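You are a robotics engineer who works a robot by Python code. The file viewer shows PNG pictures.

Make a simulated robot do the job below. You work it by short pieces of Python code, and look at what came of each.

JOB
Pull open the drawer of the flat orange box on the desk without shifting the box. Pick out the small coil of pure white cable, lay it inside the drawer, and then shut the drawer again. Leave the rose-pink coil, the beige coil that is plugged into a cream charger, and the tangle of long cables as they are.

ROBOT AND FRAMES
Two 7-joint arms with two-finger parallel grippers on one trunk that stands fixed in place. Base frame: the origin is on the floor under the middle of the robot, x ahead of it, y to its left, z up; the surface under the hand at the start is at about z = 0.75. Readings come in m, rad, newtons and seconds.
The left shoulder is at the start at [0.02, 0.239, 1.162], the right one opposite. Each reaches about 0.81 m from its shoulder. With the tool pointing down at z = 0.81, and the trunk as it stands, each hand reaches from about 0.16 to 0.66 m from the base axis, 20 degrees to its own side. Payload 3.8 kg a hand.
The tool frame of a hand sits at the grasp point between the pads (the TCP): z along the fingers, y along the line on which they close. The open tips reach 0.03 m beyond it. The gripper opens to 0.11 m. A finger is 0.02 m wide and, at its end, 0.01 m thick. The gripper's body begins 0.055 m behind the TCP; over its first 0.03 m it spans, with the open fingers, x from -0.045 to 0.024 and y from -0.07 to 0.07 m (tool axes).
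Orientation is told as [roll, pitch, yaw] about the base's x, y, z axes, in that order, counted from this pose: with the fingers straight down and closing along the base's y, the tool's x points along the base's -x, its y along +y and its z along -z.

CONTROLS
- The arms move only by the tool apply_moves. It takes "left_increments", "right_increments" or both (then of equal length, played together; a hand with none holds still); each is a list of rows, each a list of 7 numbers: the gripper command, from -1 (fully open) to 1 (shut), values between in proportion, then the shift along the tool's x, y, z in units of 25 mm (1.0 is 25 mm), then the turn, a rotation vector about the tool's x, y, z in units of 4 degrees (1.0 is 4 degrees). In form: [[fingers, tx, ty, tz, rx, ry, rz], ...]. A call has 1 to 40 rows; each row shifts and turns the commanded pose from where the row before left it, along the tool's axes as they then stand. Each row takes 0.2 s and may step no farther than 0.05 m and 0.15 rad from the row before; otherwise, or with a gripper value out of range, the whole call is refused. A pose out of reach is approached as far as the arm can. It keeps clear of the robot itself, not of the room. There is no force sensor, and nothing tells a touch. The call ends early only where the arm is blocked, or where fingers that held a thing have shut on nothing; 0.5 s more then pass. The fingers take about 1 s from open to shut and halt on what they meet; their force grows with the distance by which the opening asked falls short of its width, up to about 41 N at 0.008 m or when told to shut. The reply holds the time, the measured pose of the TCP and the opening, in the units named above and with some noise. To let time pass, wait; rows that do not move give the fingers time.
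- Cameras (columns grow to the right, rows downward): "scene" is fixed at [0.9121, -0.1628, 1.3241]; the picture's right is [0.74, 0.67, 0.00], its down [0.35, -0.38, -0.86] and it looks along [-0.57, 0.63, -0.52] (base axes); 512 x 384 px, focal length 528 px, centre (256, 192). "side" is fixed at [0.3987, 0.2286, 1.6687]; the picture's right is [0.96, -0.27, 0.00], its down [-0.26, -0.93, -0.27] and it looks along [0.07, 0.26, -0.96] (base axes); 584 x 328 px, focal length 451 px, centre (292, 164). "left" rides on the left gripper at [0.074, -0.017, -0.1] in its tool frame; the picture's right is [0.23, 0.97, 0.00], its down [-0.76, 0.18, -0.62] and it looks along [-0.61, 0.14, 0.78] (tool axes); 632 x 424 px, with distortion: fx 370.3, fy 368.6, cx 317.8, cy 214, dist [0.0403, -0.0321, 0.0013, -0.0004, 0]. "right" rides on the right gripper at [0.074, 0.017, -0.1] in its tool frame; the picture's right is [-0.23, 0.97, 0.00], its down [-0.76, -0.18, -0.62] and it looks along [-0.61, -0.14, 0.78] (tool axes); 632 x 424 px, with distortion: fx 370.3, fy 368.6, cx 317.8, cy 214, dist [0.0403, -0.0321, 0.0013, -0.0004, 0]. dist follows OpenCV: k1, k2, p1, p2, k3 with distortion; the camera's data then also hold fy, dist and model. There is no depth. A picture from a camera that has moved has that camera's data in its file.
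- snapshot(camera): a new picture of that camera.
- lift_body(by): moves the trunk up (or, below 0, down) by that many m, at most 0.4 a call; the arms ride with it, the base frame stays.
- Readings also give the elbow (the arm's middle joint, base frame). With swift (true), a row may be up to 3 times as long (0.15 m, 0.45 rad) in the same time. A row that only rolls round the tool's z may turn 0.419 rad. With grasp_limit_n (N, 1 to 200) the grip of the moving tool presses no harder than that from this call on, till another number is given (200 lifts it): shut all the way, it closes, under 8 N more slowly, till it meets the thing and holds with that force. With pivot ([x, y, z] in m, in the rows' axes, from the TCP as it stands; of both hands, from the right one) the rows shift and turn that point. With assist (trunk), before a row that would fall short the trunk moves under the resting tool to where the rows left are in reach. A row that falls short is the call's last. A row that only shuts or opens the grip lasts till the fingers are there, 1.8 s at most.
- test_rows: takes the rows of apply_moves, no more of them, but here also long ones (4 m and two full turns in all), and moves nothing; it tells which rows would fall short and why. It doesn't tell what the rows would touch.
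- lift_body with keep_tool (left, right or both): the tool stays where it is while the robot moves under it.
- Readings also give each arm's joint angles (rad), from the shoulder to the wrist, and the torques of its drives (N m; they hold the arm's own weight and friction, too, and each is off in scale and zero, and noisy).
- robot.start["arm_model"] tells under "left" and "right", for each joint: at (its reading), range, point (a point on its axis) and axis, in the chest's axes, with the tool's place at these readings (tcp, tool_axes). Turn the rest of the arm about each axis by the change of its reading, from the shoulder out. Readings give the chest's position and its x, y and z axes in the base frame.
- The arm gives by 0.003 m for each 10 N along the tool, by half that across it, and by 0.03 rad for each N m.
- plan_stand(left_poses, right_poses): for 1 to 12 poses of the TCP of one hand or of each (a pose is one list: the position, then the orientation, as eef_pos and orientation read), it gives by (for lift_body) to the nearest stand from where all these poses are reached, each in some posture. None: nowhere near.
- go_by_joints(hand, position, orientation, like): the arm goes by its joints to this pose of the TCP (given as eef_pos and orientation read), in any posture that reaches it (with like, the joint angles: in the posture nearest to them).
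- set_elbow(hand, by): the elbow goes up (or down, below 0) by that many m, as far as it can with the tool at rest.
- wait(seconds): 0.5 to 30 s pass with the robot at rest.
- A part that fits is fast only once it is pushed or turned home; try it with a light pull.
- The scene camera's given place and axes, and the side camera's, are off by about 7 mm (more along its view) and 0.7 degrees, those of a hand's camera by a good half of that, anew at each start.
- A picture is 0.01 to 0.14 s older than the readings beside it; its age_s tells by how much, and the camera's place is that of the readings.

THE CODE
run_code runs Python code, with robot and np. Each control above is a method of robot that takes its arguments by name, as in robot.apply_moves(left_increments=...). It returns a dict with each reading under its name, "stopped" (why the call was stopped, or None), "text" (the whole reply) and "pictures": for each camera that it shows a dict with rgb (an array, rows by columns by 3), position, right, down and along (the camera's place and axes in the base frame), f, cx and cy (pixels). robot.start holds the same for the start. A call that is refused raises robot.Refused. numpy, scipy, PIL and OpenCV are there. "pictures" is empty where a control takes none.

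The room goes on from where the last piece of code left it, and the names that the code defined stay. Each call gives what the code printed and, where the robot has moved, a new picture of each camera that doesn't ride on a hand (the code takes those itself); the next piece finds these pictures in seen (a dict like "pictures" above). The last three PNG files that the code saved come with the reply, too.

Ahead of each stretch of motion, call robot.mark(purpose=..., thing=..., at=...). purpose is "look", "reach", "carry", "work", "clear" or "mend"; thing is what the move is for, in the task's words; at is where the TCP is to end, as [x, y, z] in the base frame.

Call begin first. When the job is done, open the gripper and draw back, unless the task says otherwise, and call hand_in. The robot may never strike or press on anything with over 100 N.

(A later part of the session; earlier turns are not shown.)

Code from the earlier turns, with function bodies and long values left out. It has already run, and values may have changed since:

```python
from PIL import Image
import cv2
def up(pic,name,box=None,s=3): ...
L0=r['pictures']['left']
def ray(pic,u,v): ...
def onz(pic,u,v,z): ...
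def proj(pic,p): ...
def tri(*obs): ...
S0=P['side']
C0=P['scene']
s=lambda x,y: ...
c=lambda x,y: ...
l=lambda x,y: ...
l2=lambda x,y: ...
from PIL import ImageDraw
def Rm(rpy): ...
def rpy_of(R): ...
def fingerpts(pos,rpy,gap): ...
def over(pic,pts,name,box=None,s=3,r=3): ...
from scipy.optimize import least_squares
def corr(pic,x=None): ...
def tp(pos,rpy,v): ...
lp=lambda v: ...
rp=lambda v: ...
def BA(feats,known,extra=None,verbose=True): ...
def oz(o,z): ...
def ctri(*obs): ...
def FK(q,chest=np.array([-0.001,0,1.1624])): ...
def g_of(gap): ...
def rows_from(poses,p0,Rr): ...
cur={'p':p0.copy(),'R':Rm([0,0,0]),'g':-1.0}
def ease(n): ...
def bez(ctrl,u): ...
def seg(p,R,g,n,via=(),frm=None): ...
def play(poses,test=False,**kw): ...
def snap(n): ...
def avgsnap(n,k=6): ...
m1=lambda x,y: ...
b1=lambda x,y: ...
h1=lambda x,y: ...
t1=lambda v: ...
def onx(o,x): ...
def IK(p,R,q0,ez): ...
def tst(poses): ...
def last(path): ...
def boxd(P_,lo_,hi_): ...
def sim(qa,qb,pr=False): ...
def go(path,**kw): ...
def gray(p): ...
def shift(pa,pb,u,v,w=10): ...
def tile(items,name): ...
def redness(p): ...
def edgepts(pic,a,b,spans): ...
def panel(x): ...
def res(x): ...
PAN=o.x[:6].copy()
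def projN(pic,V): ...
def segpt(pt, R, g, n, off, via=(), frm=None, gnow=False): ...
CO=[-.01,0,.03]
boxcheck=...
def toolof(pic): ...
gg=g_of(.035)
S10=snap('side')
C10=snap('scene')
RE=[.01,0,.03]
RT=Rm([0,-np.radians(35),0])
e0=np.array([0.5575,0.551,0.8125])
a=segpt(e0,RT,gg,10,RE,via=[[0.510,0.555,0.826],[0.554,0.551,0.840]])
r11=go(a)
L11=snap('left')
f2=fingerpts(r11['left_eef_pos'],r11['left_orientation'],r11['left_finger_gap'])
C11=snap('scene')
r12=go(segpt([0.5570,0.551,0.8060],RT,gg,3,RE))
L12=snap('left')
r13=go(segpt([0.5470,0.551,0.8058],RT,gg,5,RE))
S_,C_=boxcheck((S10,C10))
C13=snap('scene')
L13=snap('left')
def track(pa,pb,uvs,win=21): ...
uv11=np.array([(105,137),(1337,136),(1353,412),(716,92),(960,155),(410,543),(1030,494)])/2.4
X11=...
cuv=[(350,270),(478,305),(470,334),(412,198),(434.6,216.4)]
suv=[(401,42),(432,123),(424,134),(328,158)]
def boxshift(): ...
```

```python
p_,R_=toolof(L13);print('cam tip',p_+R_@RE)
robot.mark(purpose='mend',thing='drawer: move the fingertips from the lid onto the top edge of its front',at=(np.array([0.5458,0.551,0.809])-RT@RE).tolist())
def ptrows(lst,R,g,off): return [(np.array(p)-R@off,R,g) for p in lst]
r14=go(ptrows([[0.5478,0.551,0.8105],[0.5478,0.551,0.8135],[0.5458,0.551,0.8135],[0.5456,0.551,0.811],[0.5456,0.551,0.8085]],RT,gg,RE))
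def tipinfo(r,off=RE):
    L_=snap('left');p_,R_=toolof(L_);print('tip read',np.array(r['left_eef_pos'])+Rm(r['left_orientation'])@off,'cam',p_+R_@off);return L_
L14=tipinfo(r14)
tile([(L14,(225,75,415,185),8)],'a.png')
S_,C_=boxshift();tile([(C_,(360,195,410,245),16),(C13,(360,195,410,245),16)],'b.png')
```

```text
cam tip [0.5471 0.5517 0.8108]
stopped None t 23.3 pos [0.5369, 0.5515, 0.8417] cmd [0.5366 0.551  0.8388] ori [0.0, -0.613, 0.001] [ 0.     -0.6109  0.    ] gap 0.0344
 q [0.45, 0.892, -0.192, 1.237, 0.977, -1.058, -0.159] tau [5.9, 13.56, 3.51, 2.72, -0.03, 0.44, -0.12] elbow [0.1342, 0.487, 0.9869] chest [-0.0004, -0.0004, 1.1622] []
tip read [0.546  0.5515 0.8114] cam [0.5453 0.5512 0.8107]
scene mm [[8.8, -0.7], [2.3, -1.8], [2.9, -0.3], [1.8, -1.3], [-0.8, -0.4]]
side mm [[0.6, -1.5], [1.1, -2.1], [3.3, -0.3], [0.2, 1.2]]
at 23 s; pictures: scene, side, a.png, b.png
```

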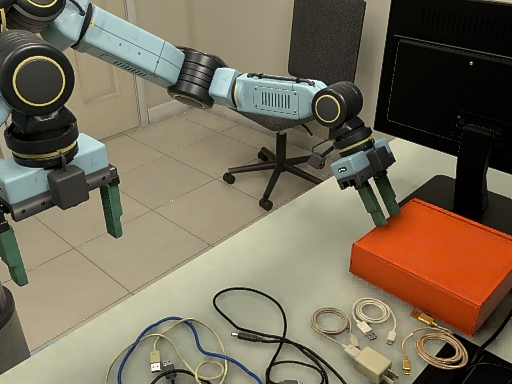

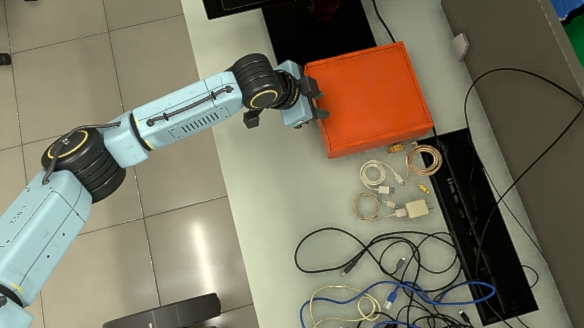

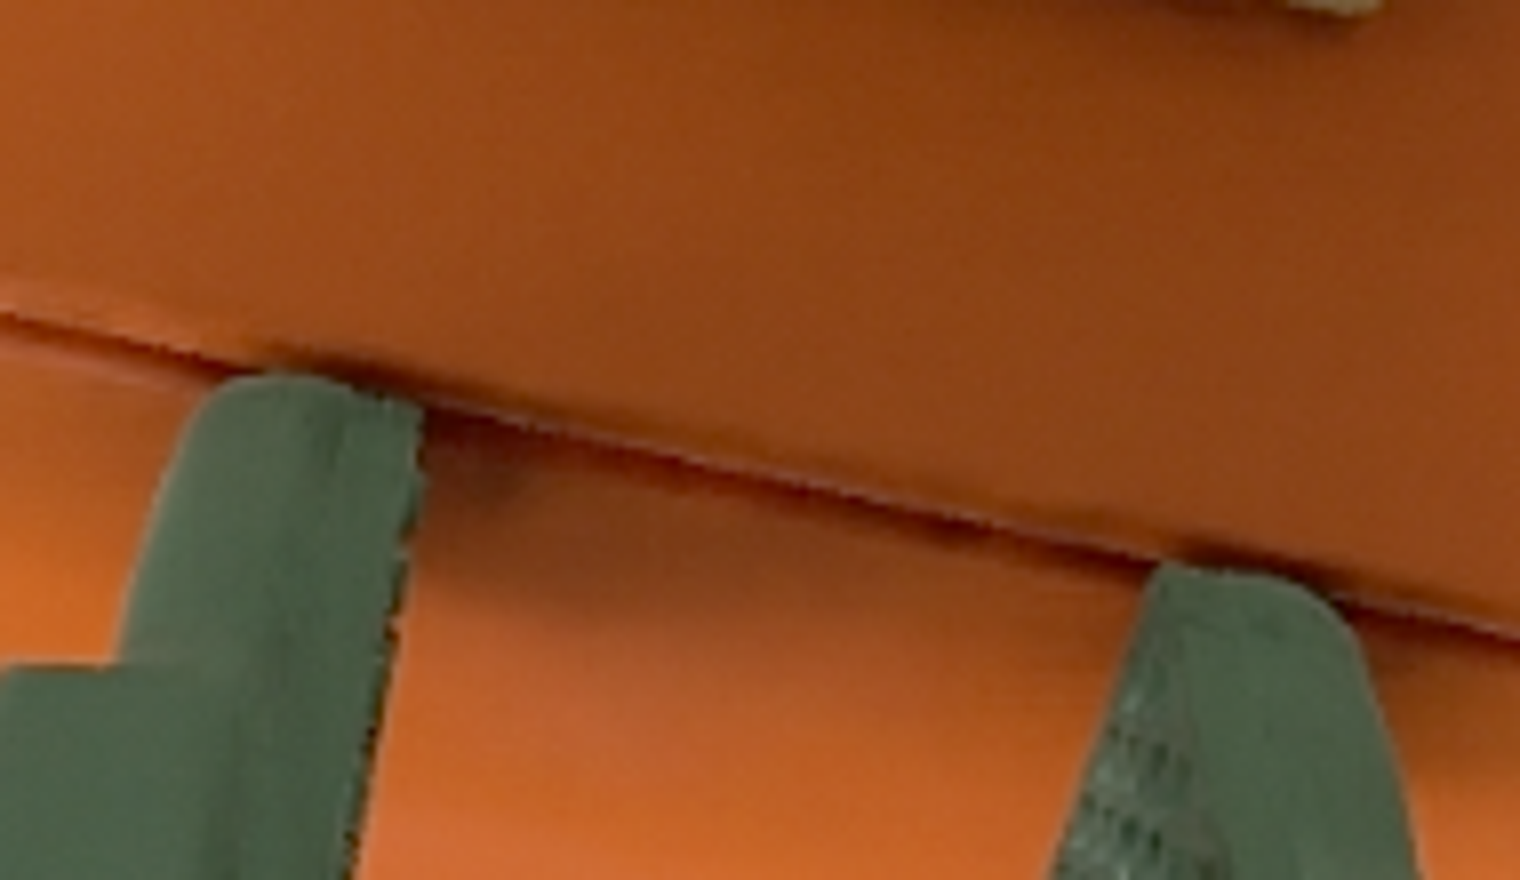

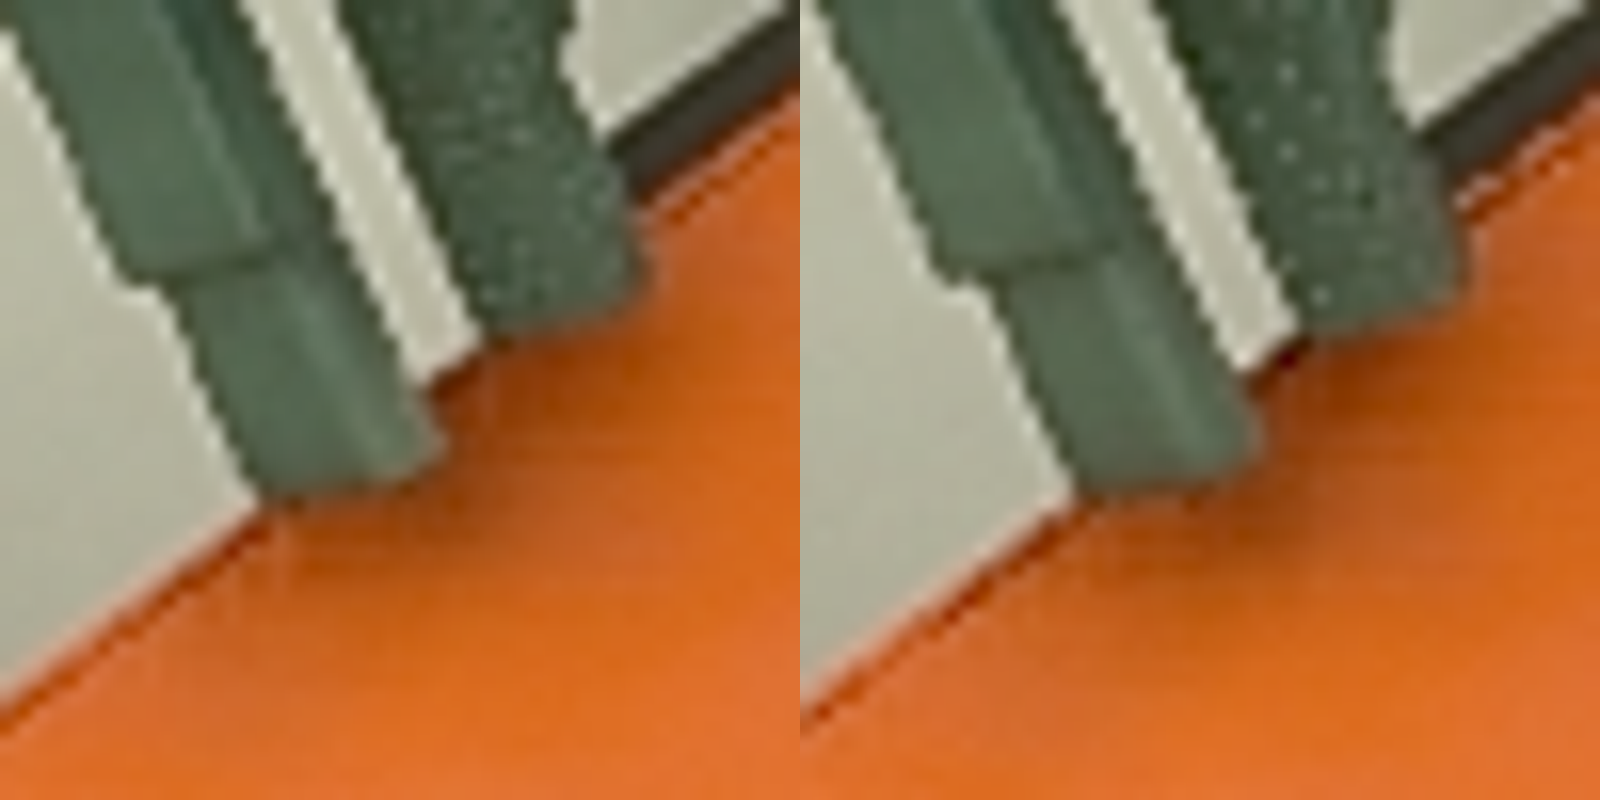

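```python
robot.mark(purpose='work',thing='drawer of the orange box: pull it open by the top edge of its front',at=[0.42,0.551,0.82])
r15=go(ptrows([[0.5454,0.551,0.8072],[0.5442,0.551,0.807],[0.542,0.551,0.807],[0.5402,0.551,0.807]],RT,gg,RE))
L15=tipinfo(r15);up(L15,'a.png',None,2.4)
S_,C_=boxshift();tile([(C_,(340,185,440,285),10)],'b.png')
```

```text
stopped None t 24.5 pos [0.5322, 0.5517, 0.8422] cmd [0.5312 0.551  0.8373] ori [0.001, -0.618, 0.002] [ 0.     -0.6109  0.    ] gap 0.0344
 q [0.421, 0.902, -0.18, 1.264, 0.984, -1.049, -0.15] tau [4.34, 14.7, 2.76, 2.24, -0.11, -0.69, 0.02] elbow [0.1308, 0.4896, 0.9857] chest [-0.0002, -0.0006, 1.1622] []
tip read [0.5414 0.5517 0.812 ] cam [0.5414 0.5501 0.8105]
scene mm [[-8.4, 12.0], [2.2, -1.9], [2.5, -0.3], [0.4, -1.4], [-0.5, -0.5]]
side mm [[0.7, -1.5], [1.0, -2.3], [3.5, -0.4], [-3.6, 9.1]]
at 25 s; pictures: scene, side, a.png, b.png
```

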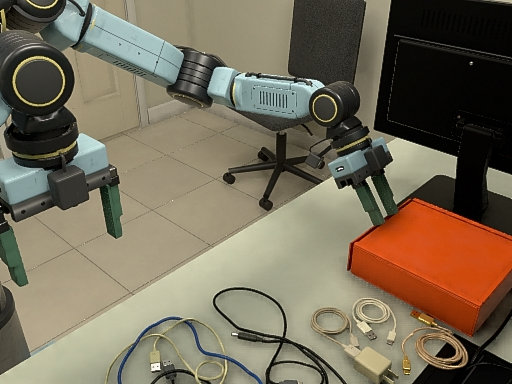

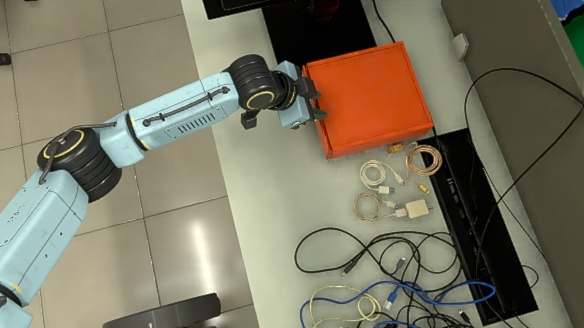

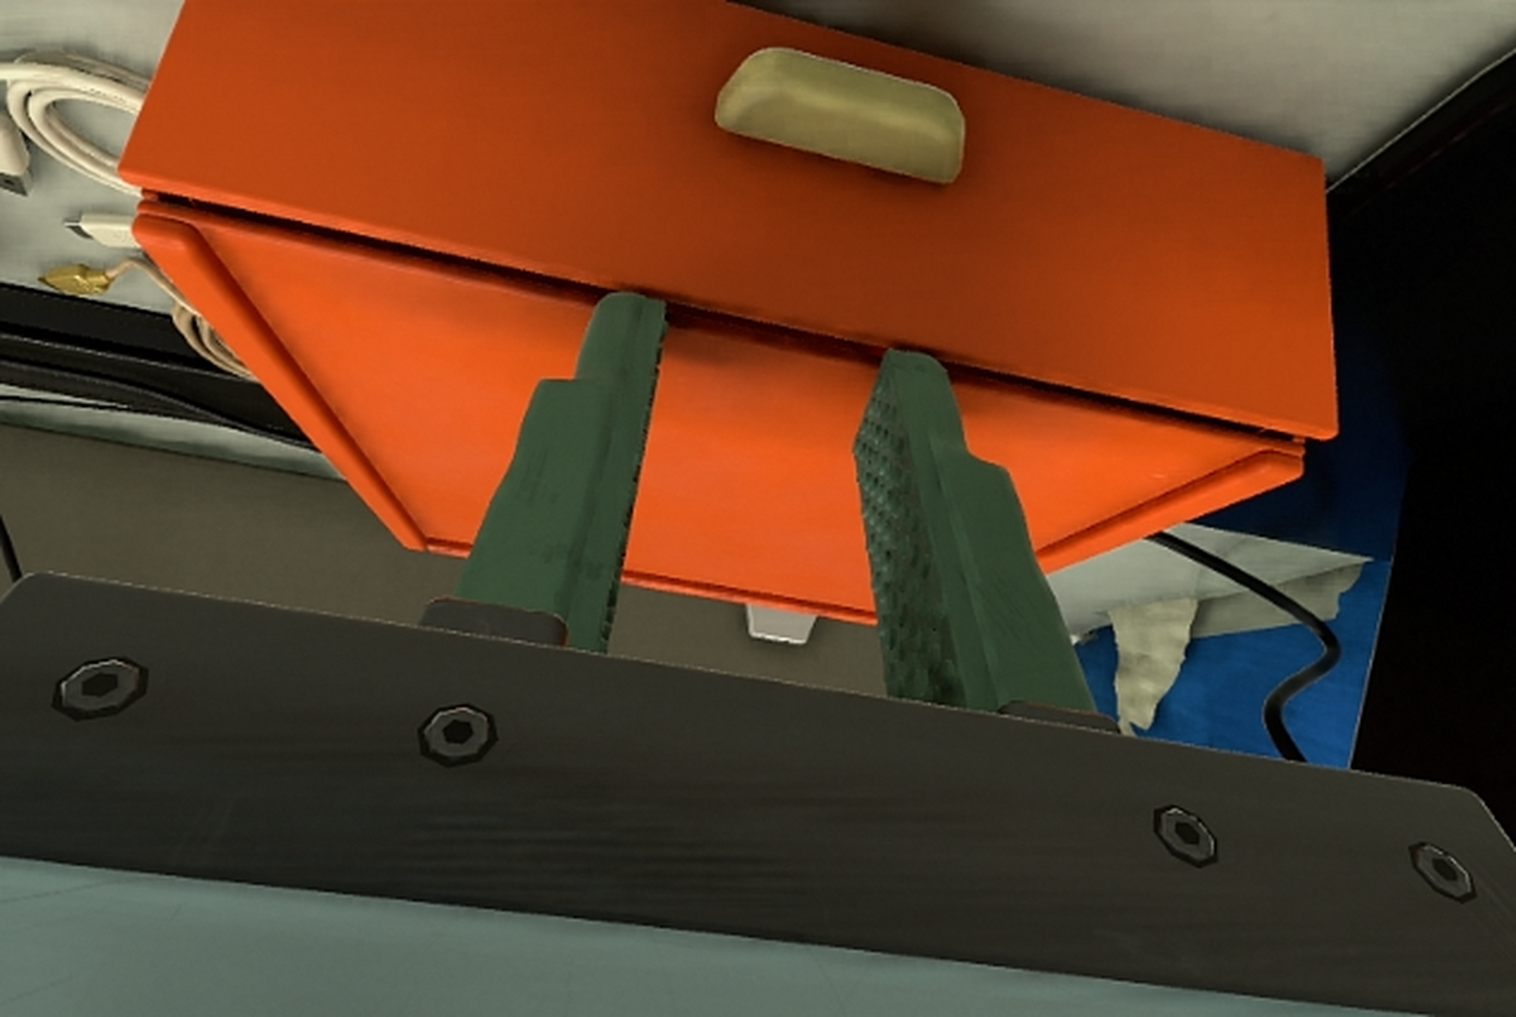

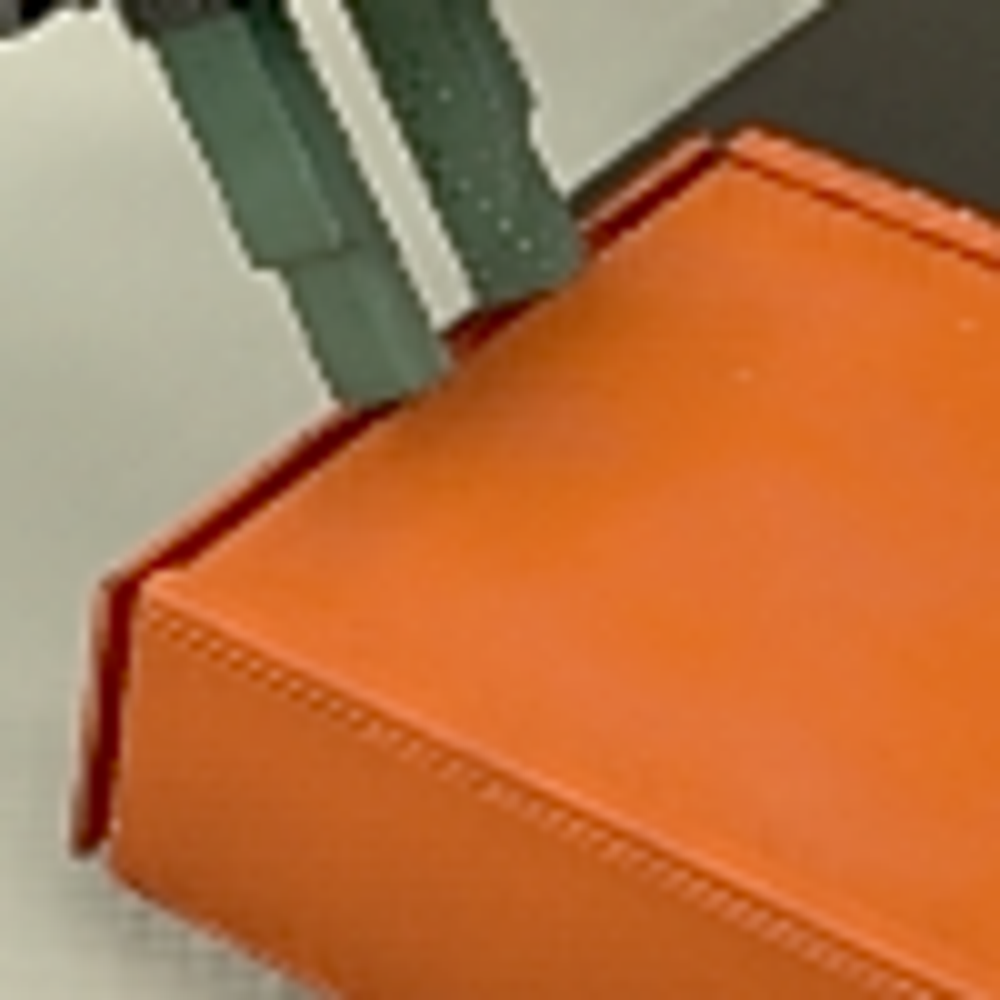

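```python
cuv=[(478,305),(470,334),(434.6,216.4)];suv=[(401,42),(432,123),(424,134)]
def boxshift():
    S_=snap('side');C_=snap('scene')
    for ref,pic,uvs,zs_ in((C0,C_,cuv,(.811,.753,.811)),(S0,S_,suv,(.811,.811,.753))):
        t=track(ref,pic,uvs,15)
        print(ref['cam'],'mm',[np.round((oz((ref,*b_),z)-oz((ref,*a_),z))[:2]*1000,1).tolist() for a_,b_,z in zip(uvs,t,zs_)])
    return S_,C_
r16=go(segpt([0.5235,0.551,0.8077],RT,gg,5,RE))
L16=tipinfo(r16);up(L16,'a.png',None,2.4)
S_,C_=boxshift();tile([(C_,(325,180,435,285),10)],'b.png')
```

```text
stopped None t 25.8 pos [0.5138, 0.5507, 0.8407] cmd [0.5145 0.551  0.838 ] ori [0.0, -0.617, 0.003] [ 0.     -0.6109  0.    ] gap 0.0344
 q [0.328, 0.942, -0.14, 1.347, 1.002, -1.044, -0.112] tau [4.95, 15.18, 3.24, 2.43, 0.17, -0.29, 0.01] elbow [0.1071, 0.4964, 0.9873] chest [-0.0002, -0.0003, 1.1622] []
tip read [0.523  0.5507 0.8104] cam [0.5228 0.5501 0.8099]
scene mm [[2.2, -2.0], [2.9, -0.3], [-0.9, -0.5]]
side mm [[0.7, -1.2], [1.0, -2.0], [3.1, -0.3]]
at 26 s; pictures: scene, side, a.png, b.png
```

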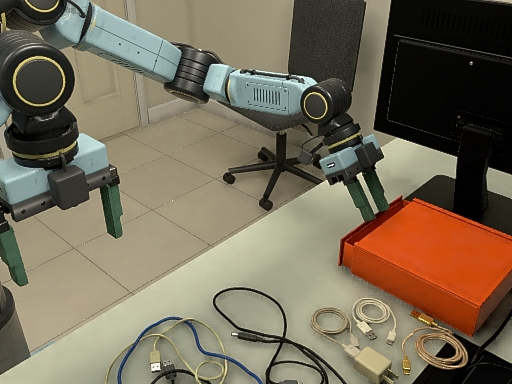

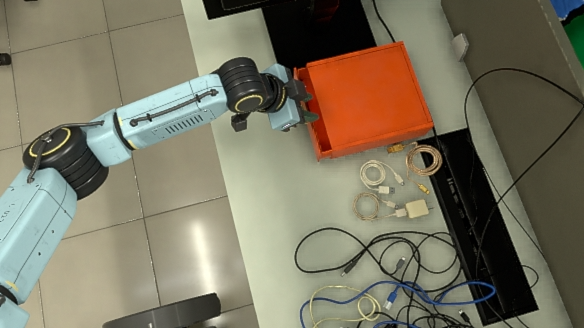

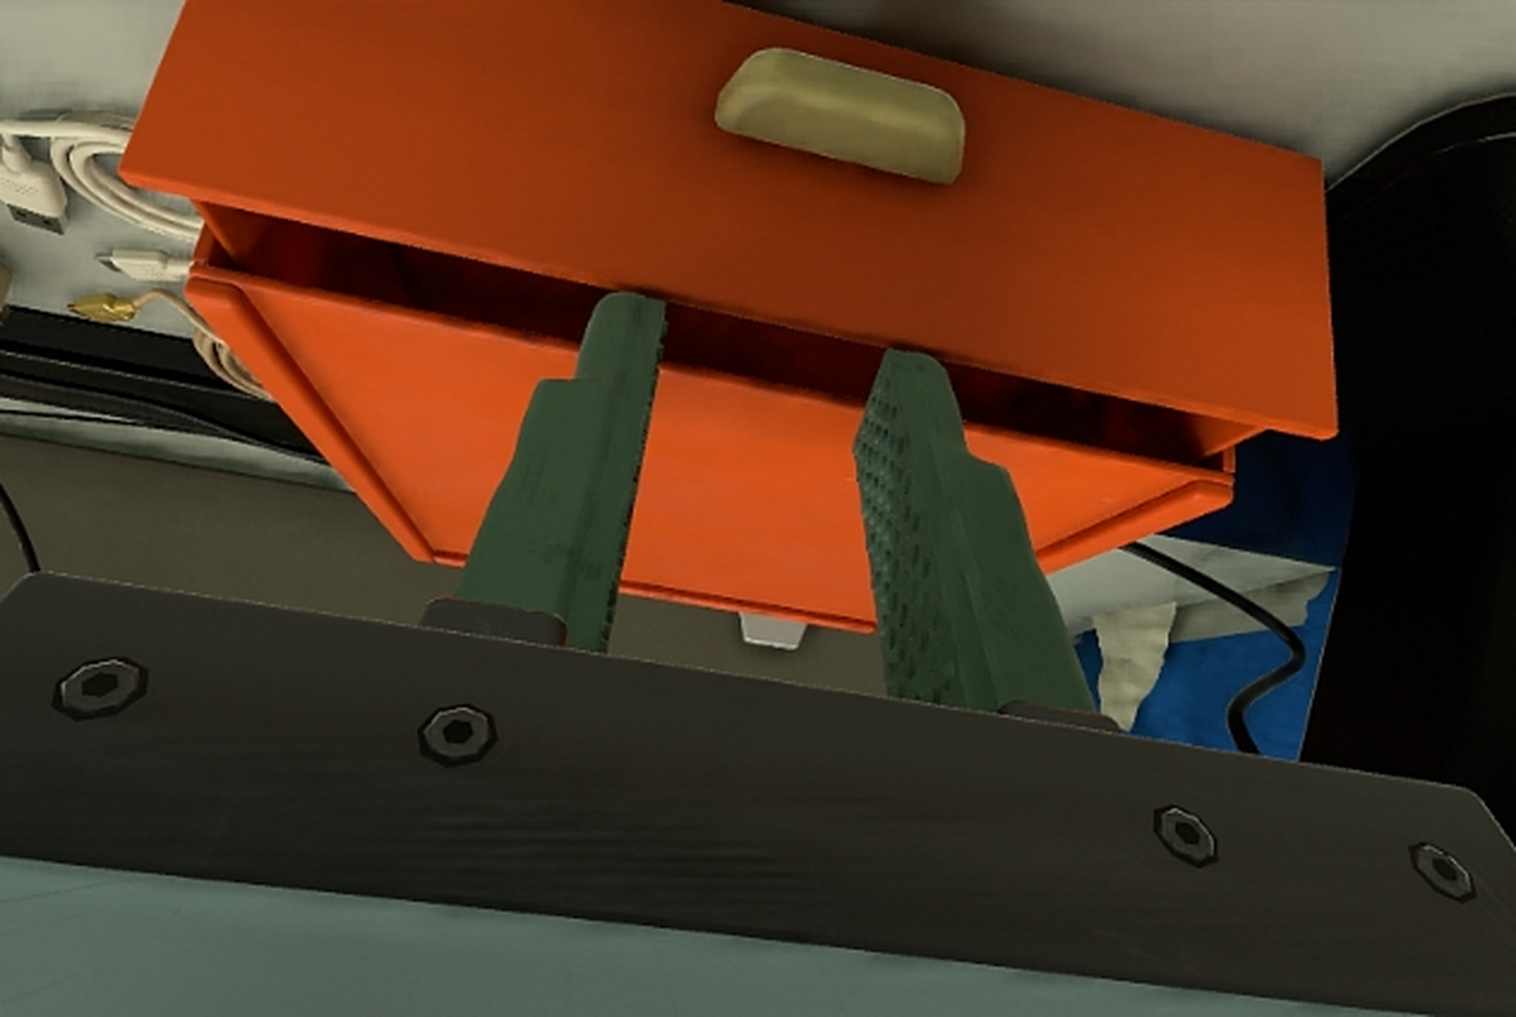

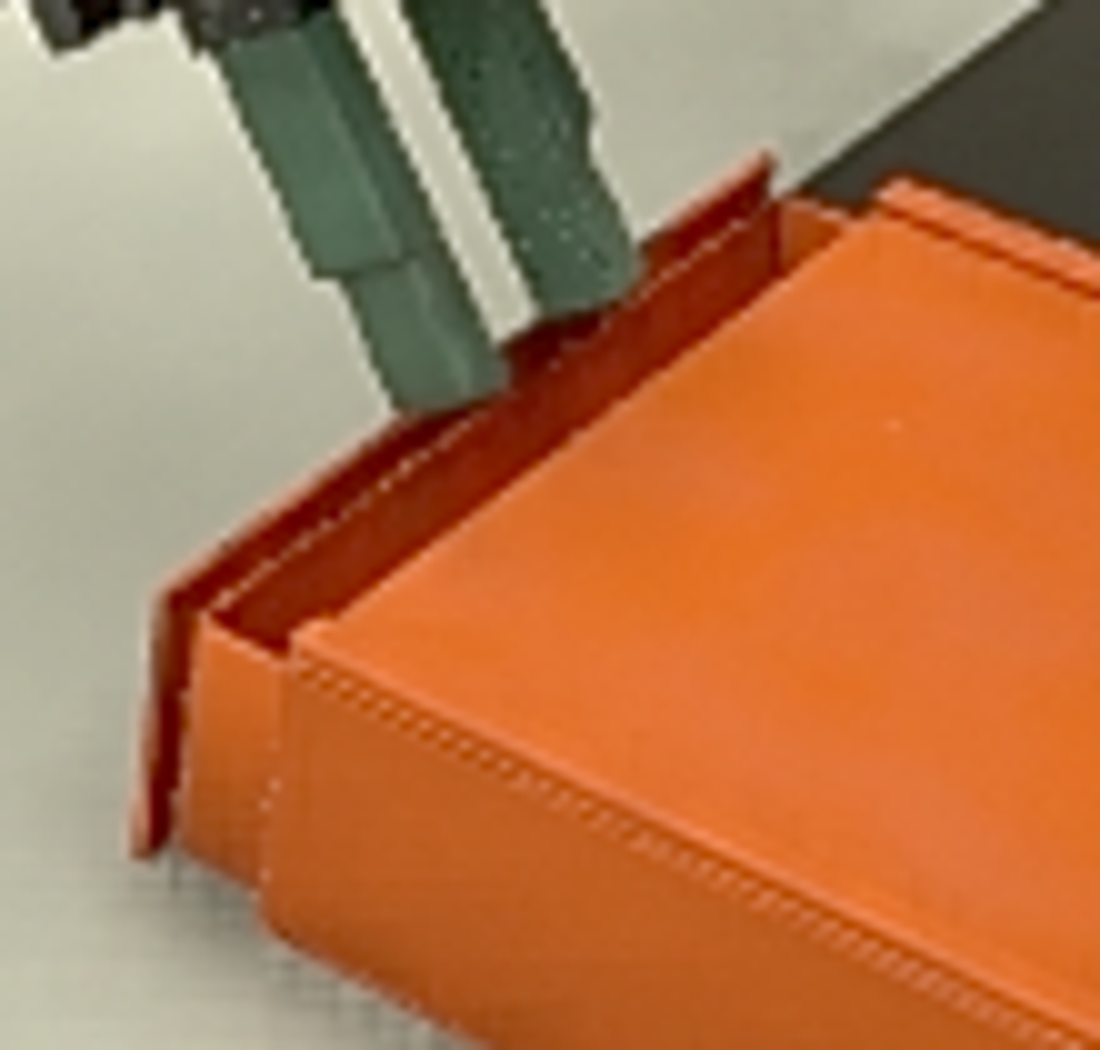

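```python
a=ptrows([[0.5235,0.551,0.8125],[0.5275,0.551,0.8135],[0.5310,0.551,0.8095],[0.5310,0.551,0.8045],[0.527,0.551,0.8035],[0.521,0.551,0.8035]],RT,gg,RE)
r17=go(a)
L17=tipinfo(r17);up(L17,'a.png',None,2.4)
S_,C_=boxshift();tile([(C_,(315,175,435,285),9)],'b.png')
```

```text
stopped None t 27.3 pos [0.5111, 0.5514, 0.8353] cmd [0.512  0.551  0.8338] ori [-0.001, -0.61, 0.001] [ 0.     -0.6109  0.    ] gap 0.0346
 q [0.318, 0.939, -0.138, 1.342, 1.004, -1.035, -0.117] tau [6.38, 17.55, 4.29, 2.91, 0.07, 0.61, -0.03] elbow [0.108, 0.5, 0.9871] chest [-0.0004, 0.0001, 1.1615] []
tip read [0.5201 0.5514 0.805 ] cam [0.5197 0.5521 0.8032]
scene mm [[2.2, -1.9], [2.6, -0.3], [-0.4, -0.7]]
side mm [[0.6, -1.3], [1.0, -2.6], [3.7, -0.4]]
at 27 s; pictures: scene, side, a.png, b.png
```

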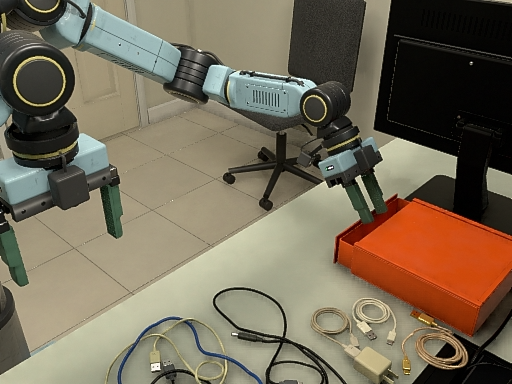

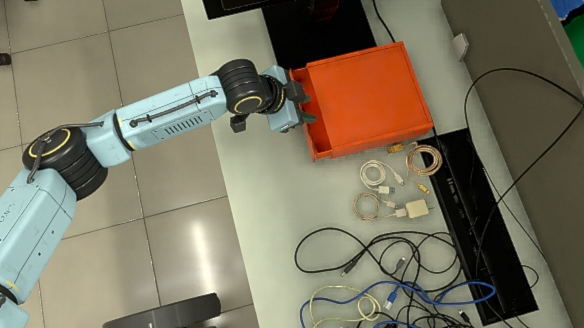

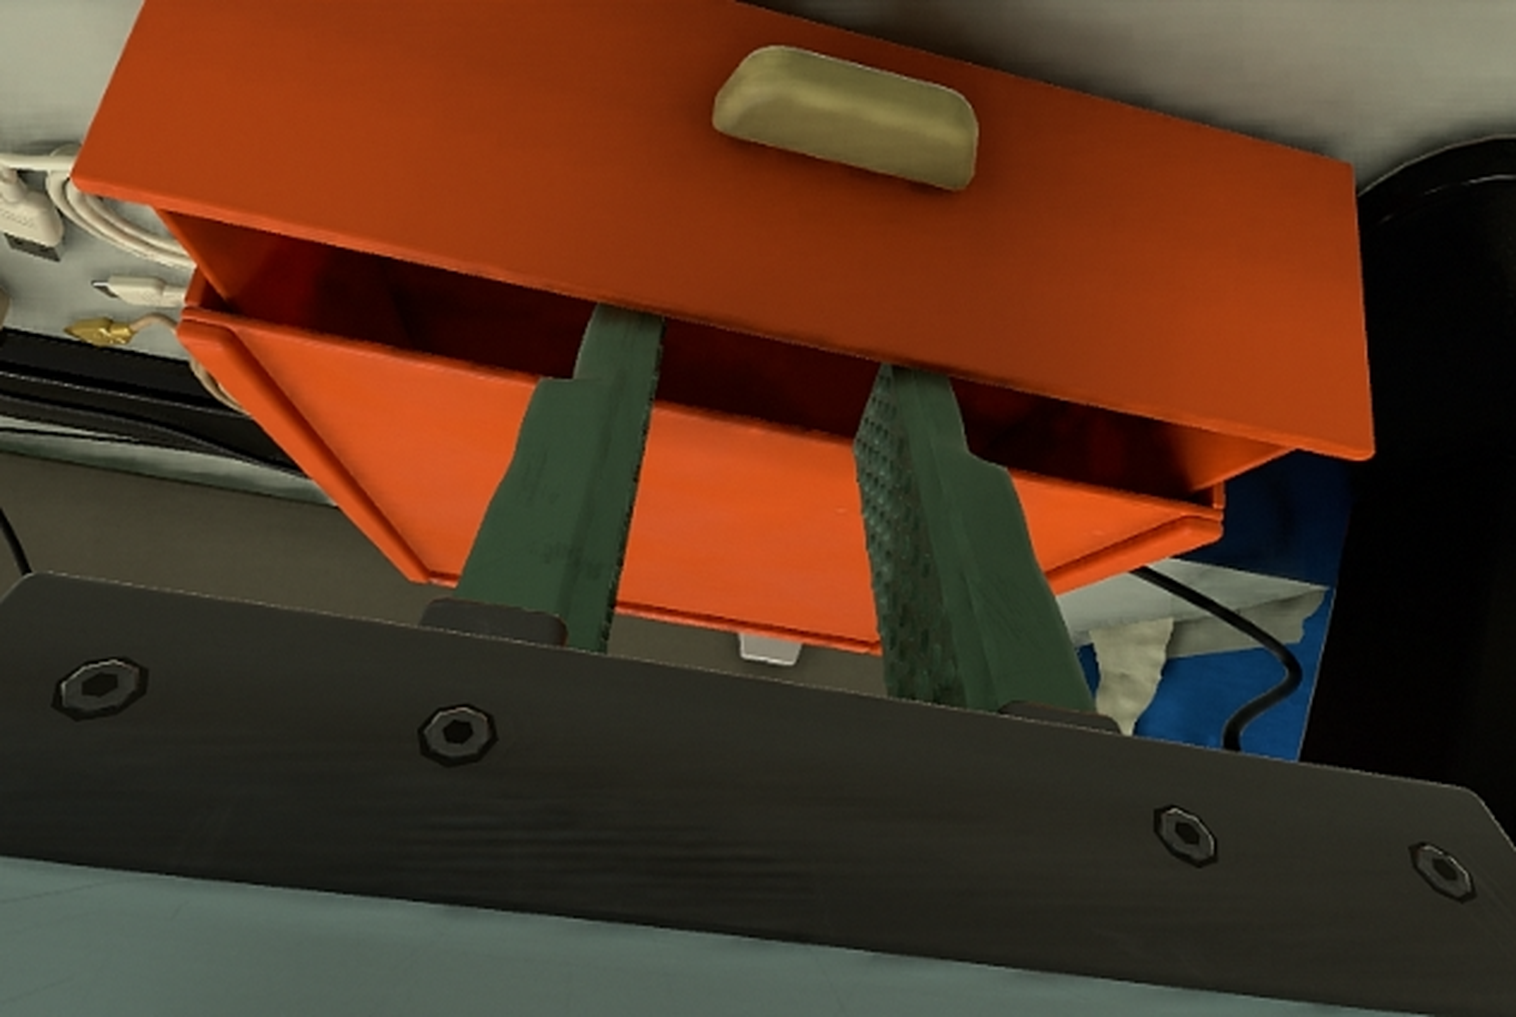

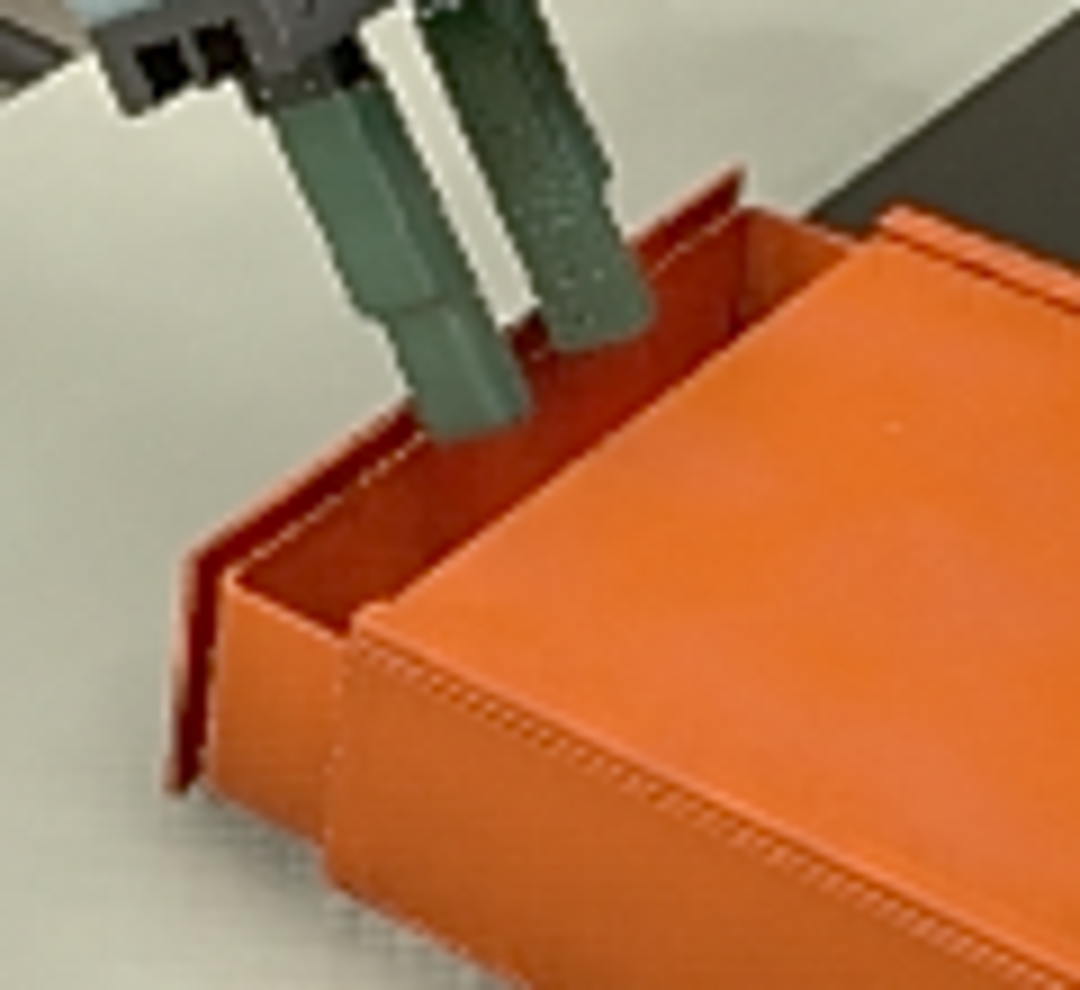

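```python
RT2=Rm([0,-np.radians(27),0])
r18=go(segpt([0.452,0.5514,0.8035],RT2,gg,10,RE))
L18=tipinfo(r18);up(L18,'a.png',None,2)
S_,C_=boxshift();up(S_,'b.png',(230,20,470,240),5)
```

```text
stopped None t 29.6 pos [0.4461, 0.5522, 0.8349] cmd [0.4473 0.5514 0.8348] ori [0.0, -0.473, 0.0] [ 0.     -0.4712  0.    ] gap 0.0346
 q [0.089, 1.07, -0.044, 1.529, 1.079, -1.129, -0.017] tau [5.01, 18.93, 4.51, 2.32, -0.04, 0.51, -0.04] elbow [0.0641, 0.5219, 1.0081] chest [-0.0005, 0.0, 1.1615] []
tip read [0.4509 0.5522 0.8036] cam [0.4519 0.5523 0.8046]
scene mm [[2.3, -1.5], [2.1, -0.3], [-0.4, -0.6]]
side mm [[0.6, -1.2], [0.9, -2.4], [3.5, -0.4]]
at 30 s; pictures: scene, side, a.png, b.png
```

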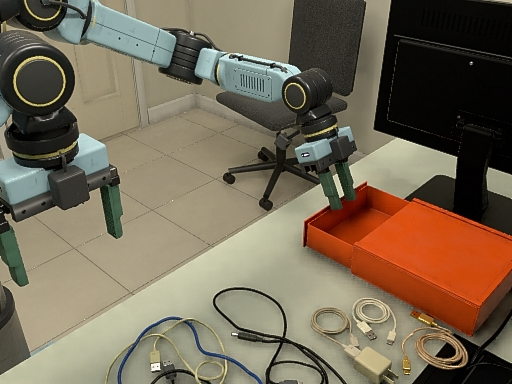

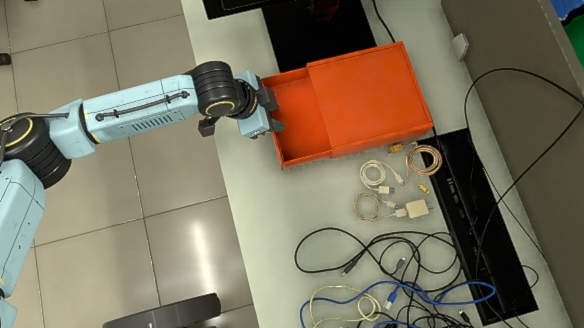

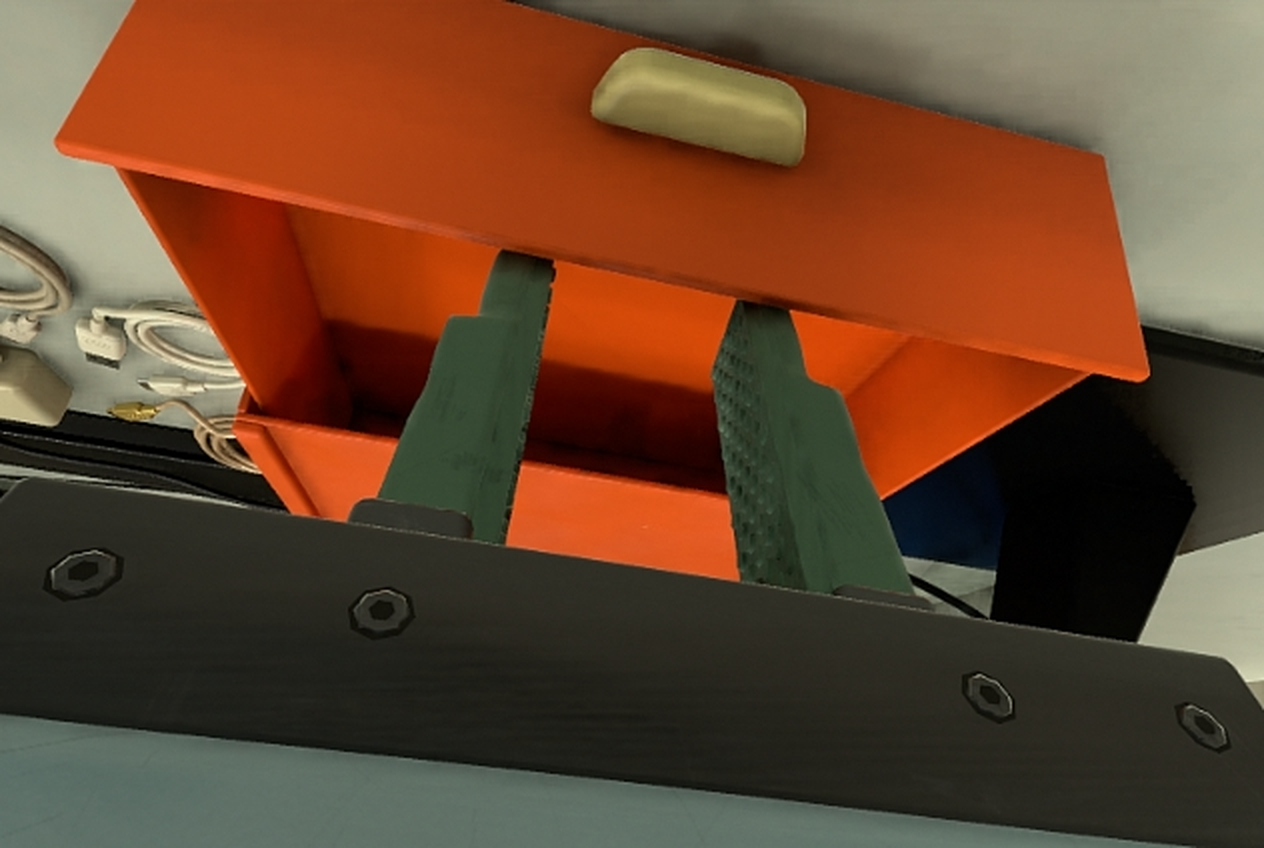

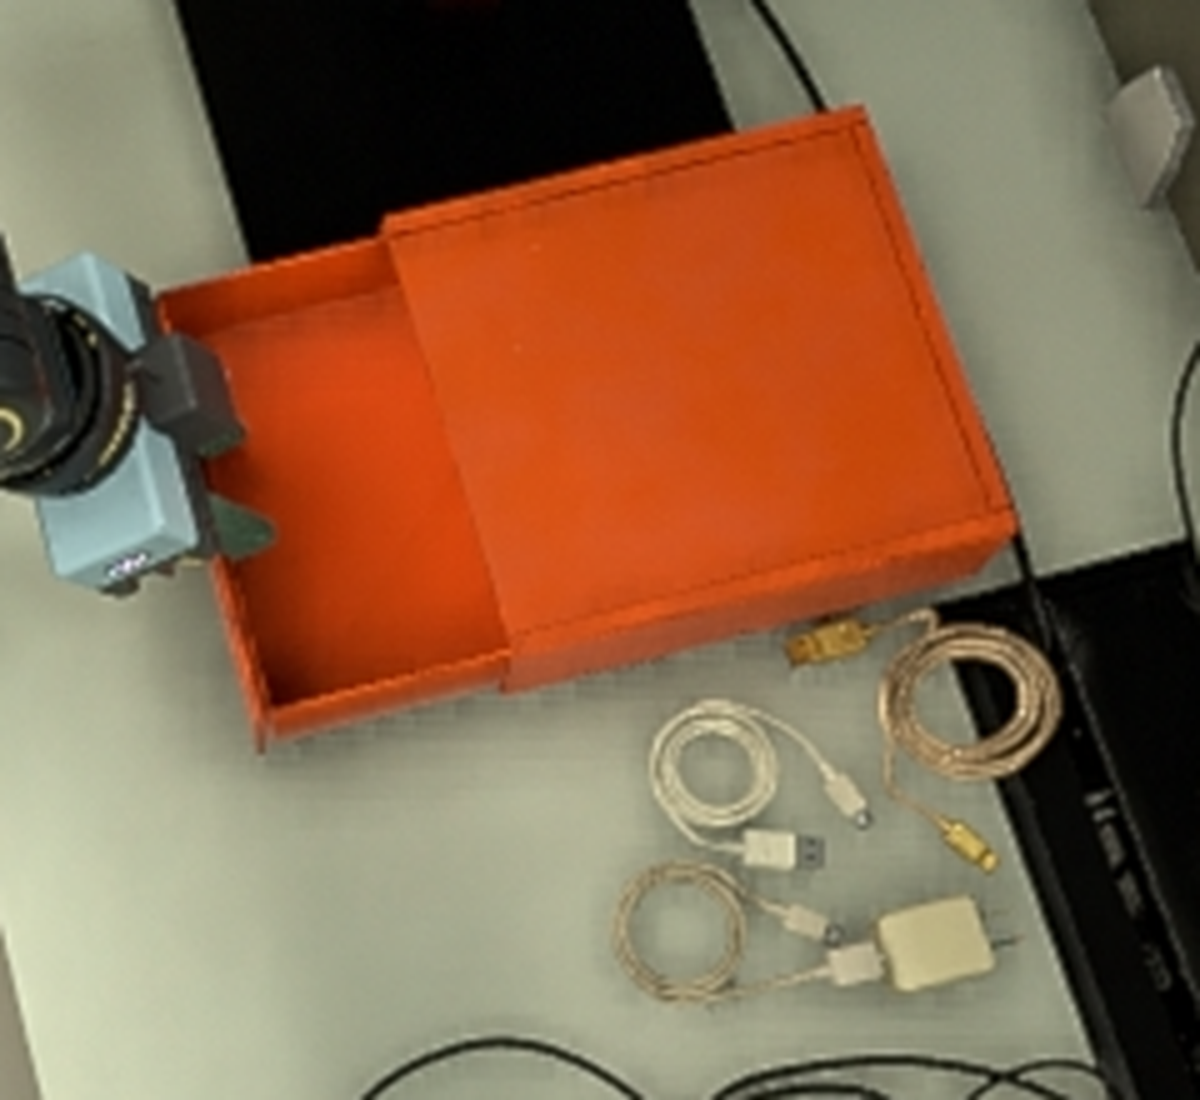

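```python
def boxdx():
    C_=snap('scene');t=track(C0,C_,cuv[:2],15)
    return np.mean([(oz((C0,*b_),z)-oz((C0,*a_),z))[0] for a_,b_,z in zip(cuv,t,(.811,.753))])
for x in (0.442,0.432):
    r19=go(segpt([x,0.5516,0.8035],RT2,gg,3,RE));dx=boxdx();print(dx)
    if dx<0.001: break
S19,C19=boxshift();L19=snap('left')
def ortho(pic,x0,x1,y0,y1,z,sc=7000,grid=0.01,marks=()):
    xs_=np.arange(x0,x1,1/sc);ys_=np.arange(y1,y0,-1/sc)
    X,Y=np.meshgrid(xs_,ys_);V=np.stack([X,Y,np.full_like(X,z)],-1).reshape(-1,3)
    pc=corr(pic);q=V-pc['position'];a=q@pc['right']/(q@pc['along']);b=q@pc['down']/(q@pc['along'])
    if 'dist' in pc:
        k1,k2,p1,p2,_=pc['dist'];r2_=a*a+b*b;f=1+k1*r2_+k2*r2_**2
        a,b=a*f+2*p1*a*b+p2*(r2_+2*a*a),b*f+p1*(r2_+2*b*b)+2*p2*a*b
    u=(pc['cx']+pc['f']*a-.5).reshape(X.shape).astype(np.float32);v=(pc['cy']+pc.get('fy',pc['f'])*b-.5).reshape(X.shape).astype(np.float32)
    im=Image.fromarray(cv2.remap(np.asarray(pic['rgb']).astype(np.uint8),u,v,cv2.INTER_CUBIC));d=ImageDraw.Draw(im,'RGBA')
    for gx in np.arange(np.ceil(x0/grid)*grid,x1,grid): d.line([((gx-x0)*sc,0),((gx-x0)*sc,im.height)],fill=(0,0,255,60));d.text(((gx-x0)*sc+2,2),'%.2f'%gx,fill=(0,0,255,255))
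    for gy in np.arange(np.ceil(y0/grid)*grid,y1,grid): d.line([(0,(y1-gy)*sc),(im.width,(y1-gy)*sc)],fill=(0,0,255,60));d.text((2,(y1-gy)*sc+2),'%.2f'%gy,fill=(0,0,255,255))
    for m in marks: x_,y_=(m[0]-x0)*sc,(y1-m[1])*sc;d.ellipse((x_-3,y_-3,x_+3,y_+3),fill=(255,0,255,255))
    return im
ortho(S19,.56,.71,.31,.46,.757).save('a.png');ortho(C19,.56,.71,.31,.46,.757).save('b.png');ortho(L0,.56,.71,.31,.46,.757).save('c.png')
```

```text
stopped None t 30.5 pos [0.4376, 0.5523, 0.8359] cmd [0.4373 0.5516 0.8348] ori [0.0, -0.473, 0.0] [ 0.     -0.4712  0.    ] gap 0.0346
 q [0.021, 1.089, -0.002, 1.562, 1.093, -1.114, -0.007] tau [4.53, 19.29, 4.61, 2.33, -0.03, 0.49, -0.01] elbow [0.0534, 0.5242, 1.0129] chest [-0.0005, 0.0001, 1.1615] []
0.0018974090666928345
stopped None t 31.4 pos [0.427, 0.5522, 0.8353] cmd [0.4273 0.5516 0.8348] ori [0.0, -0.473, 0.0] [ 0.     -0.4712  0.    ] gap 0.0346
 q [-0.049, 1.105, 0.042, 1.602, 1.1, -1.101, 0.01] tau [5.0, 19.16, 4.65, 2.56, -0.05, 0.58, -0.01] elbow [0.0399, 0.5275, 1.0173] chest [-0.0006, 0.0001, 1.1615] []
0.0020093748995754224
scene mm [[1.9, -1.5], [2.1, -0.3], [-0.4, -0.6]]
side mm [[0.5, -1.2], [0.9, -2.3], [3.3, -0.4]]
at 31 s; pictures: scene, side, a.png, b.png, c.png
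```

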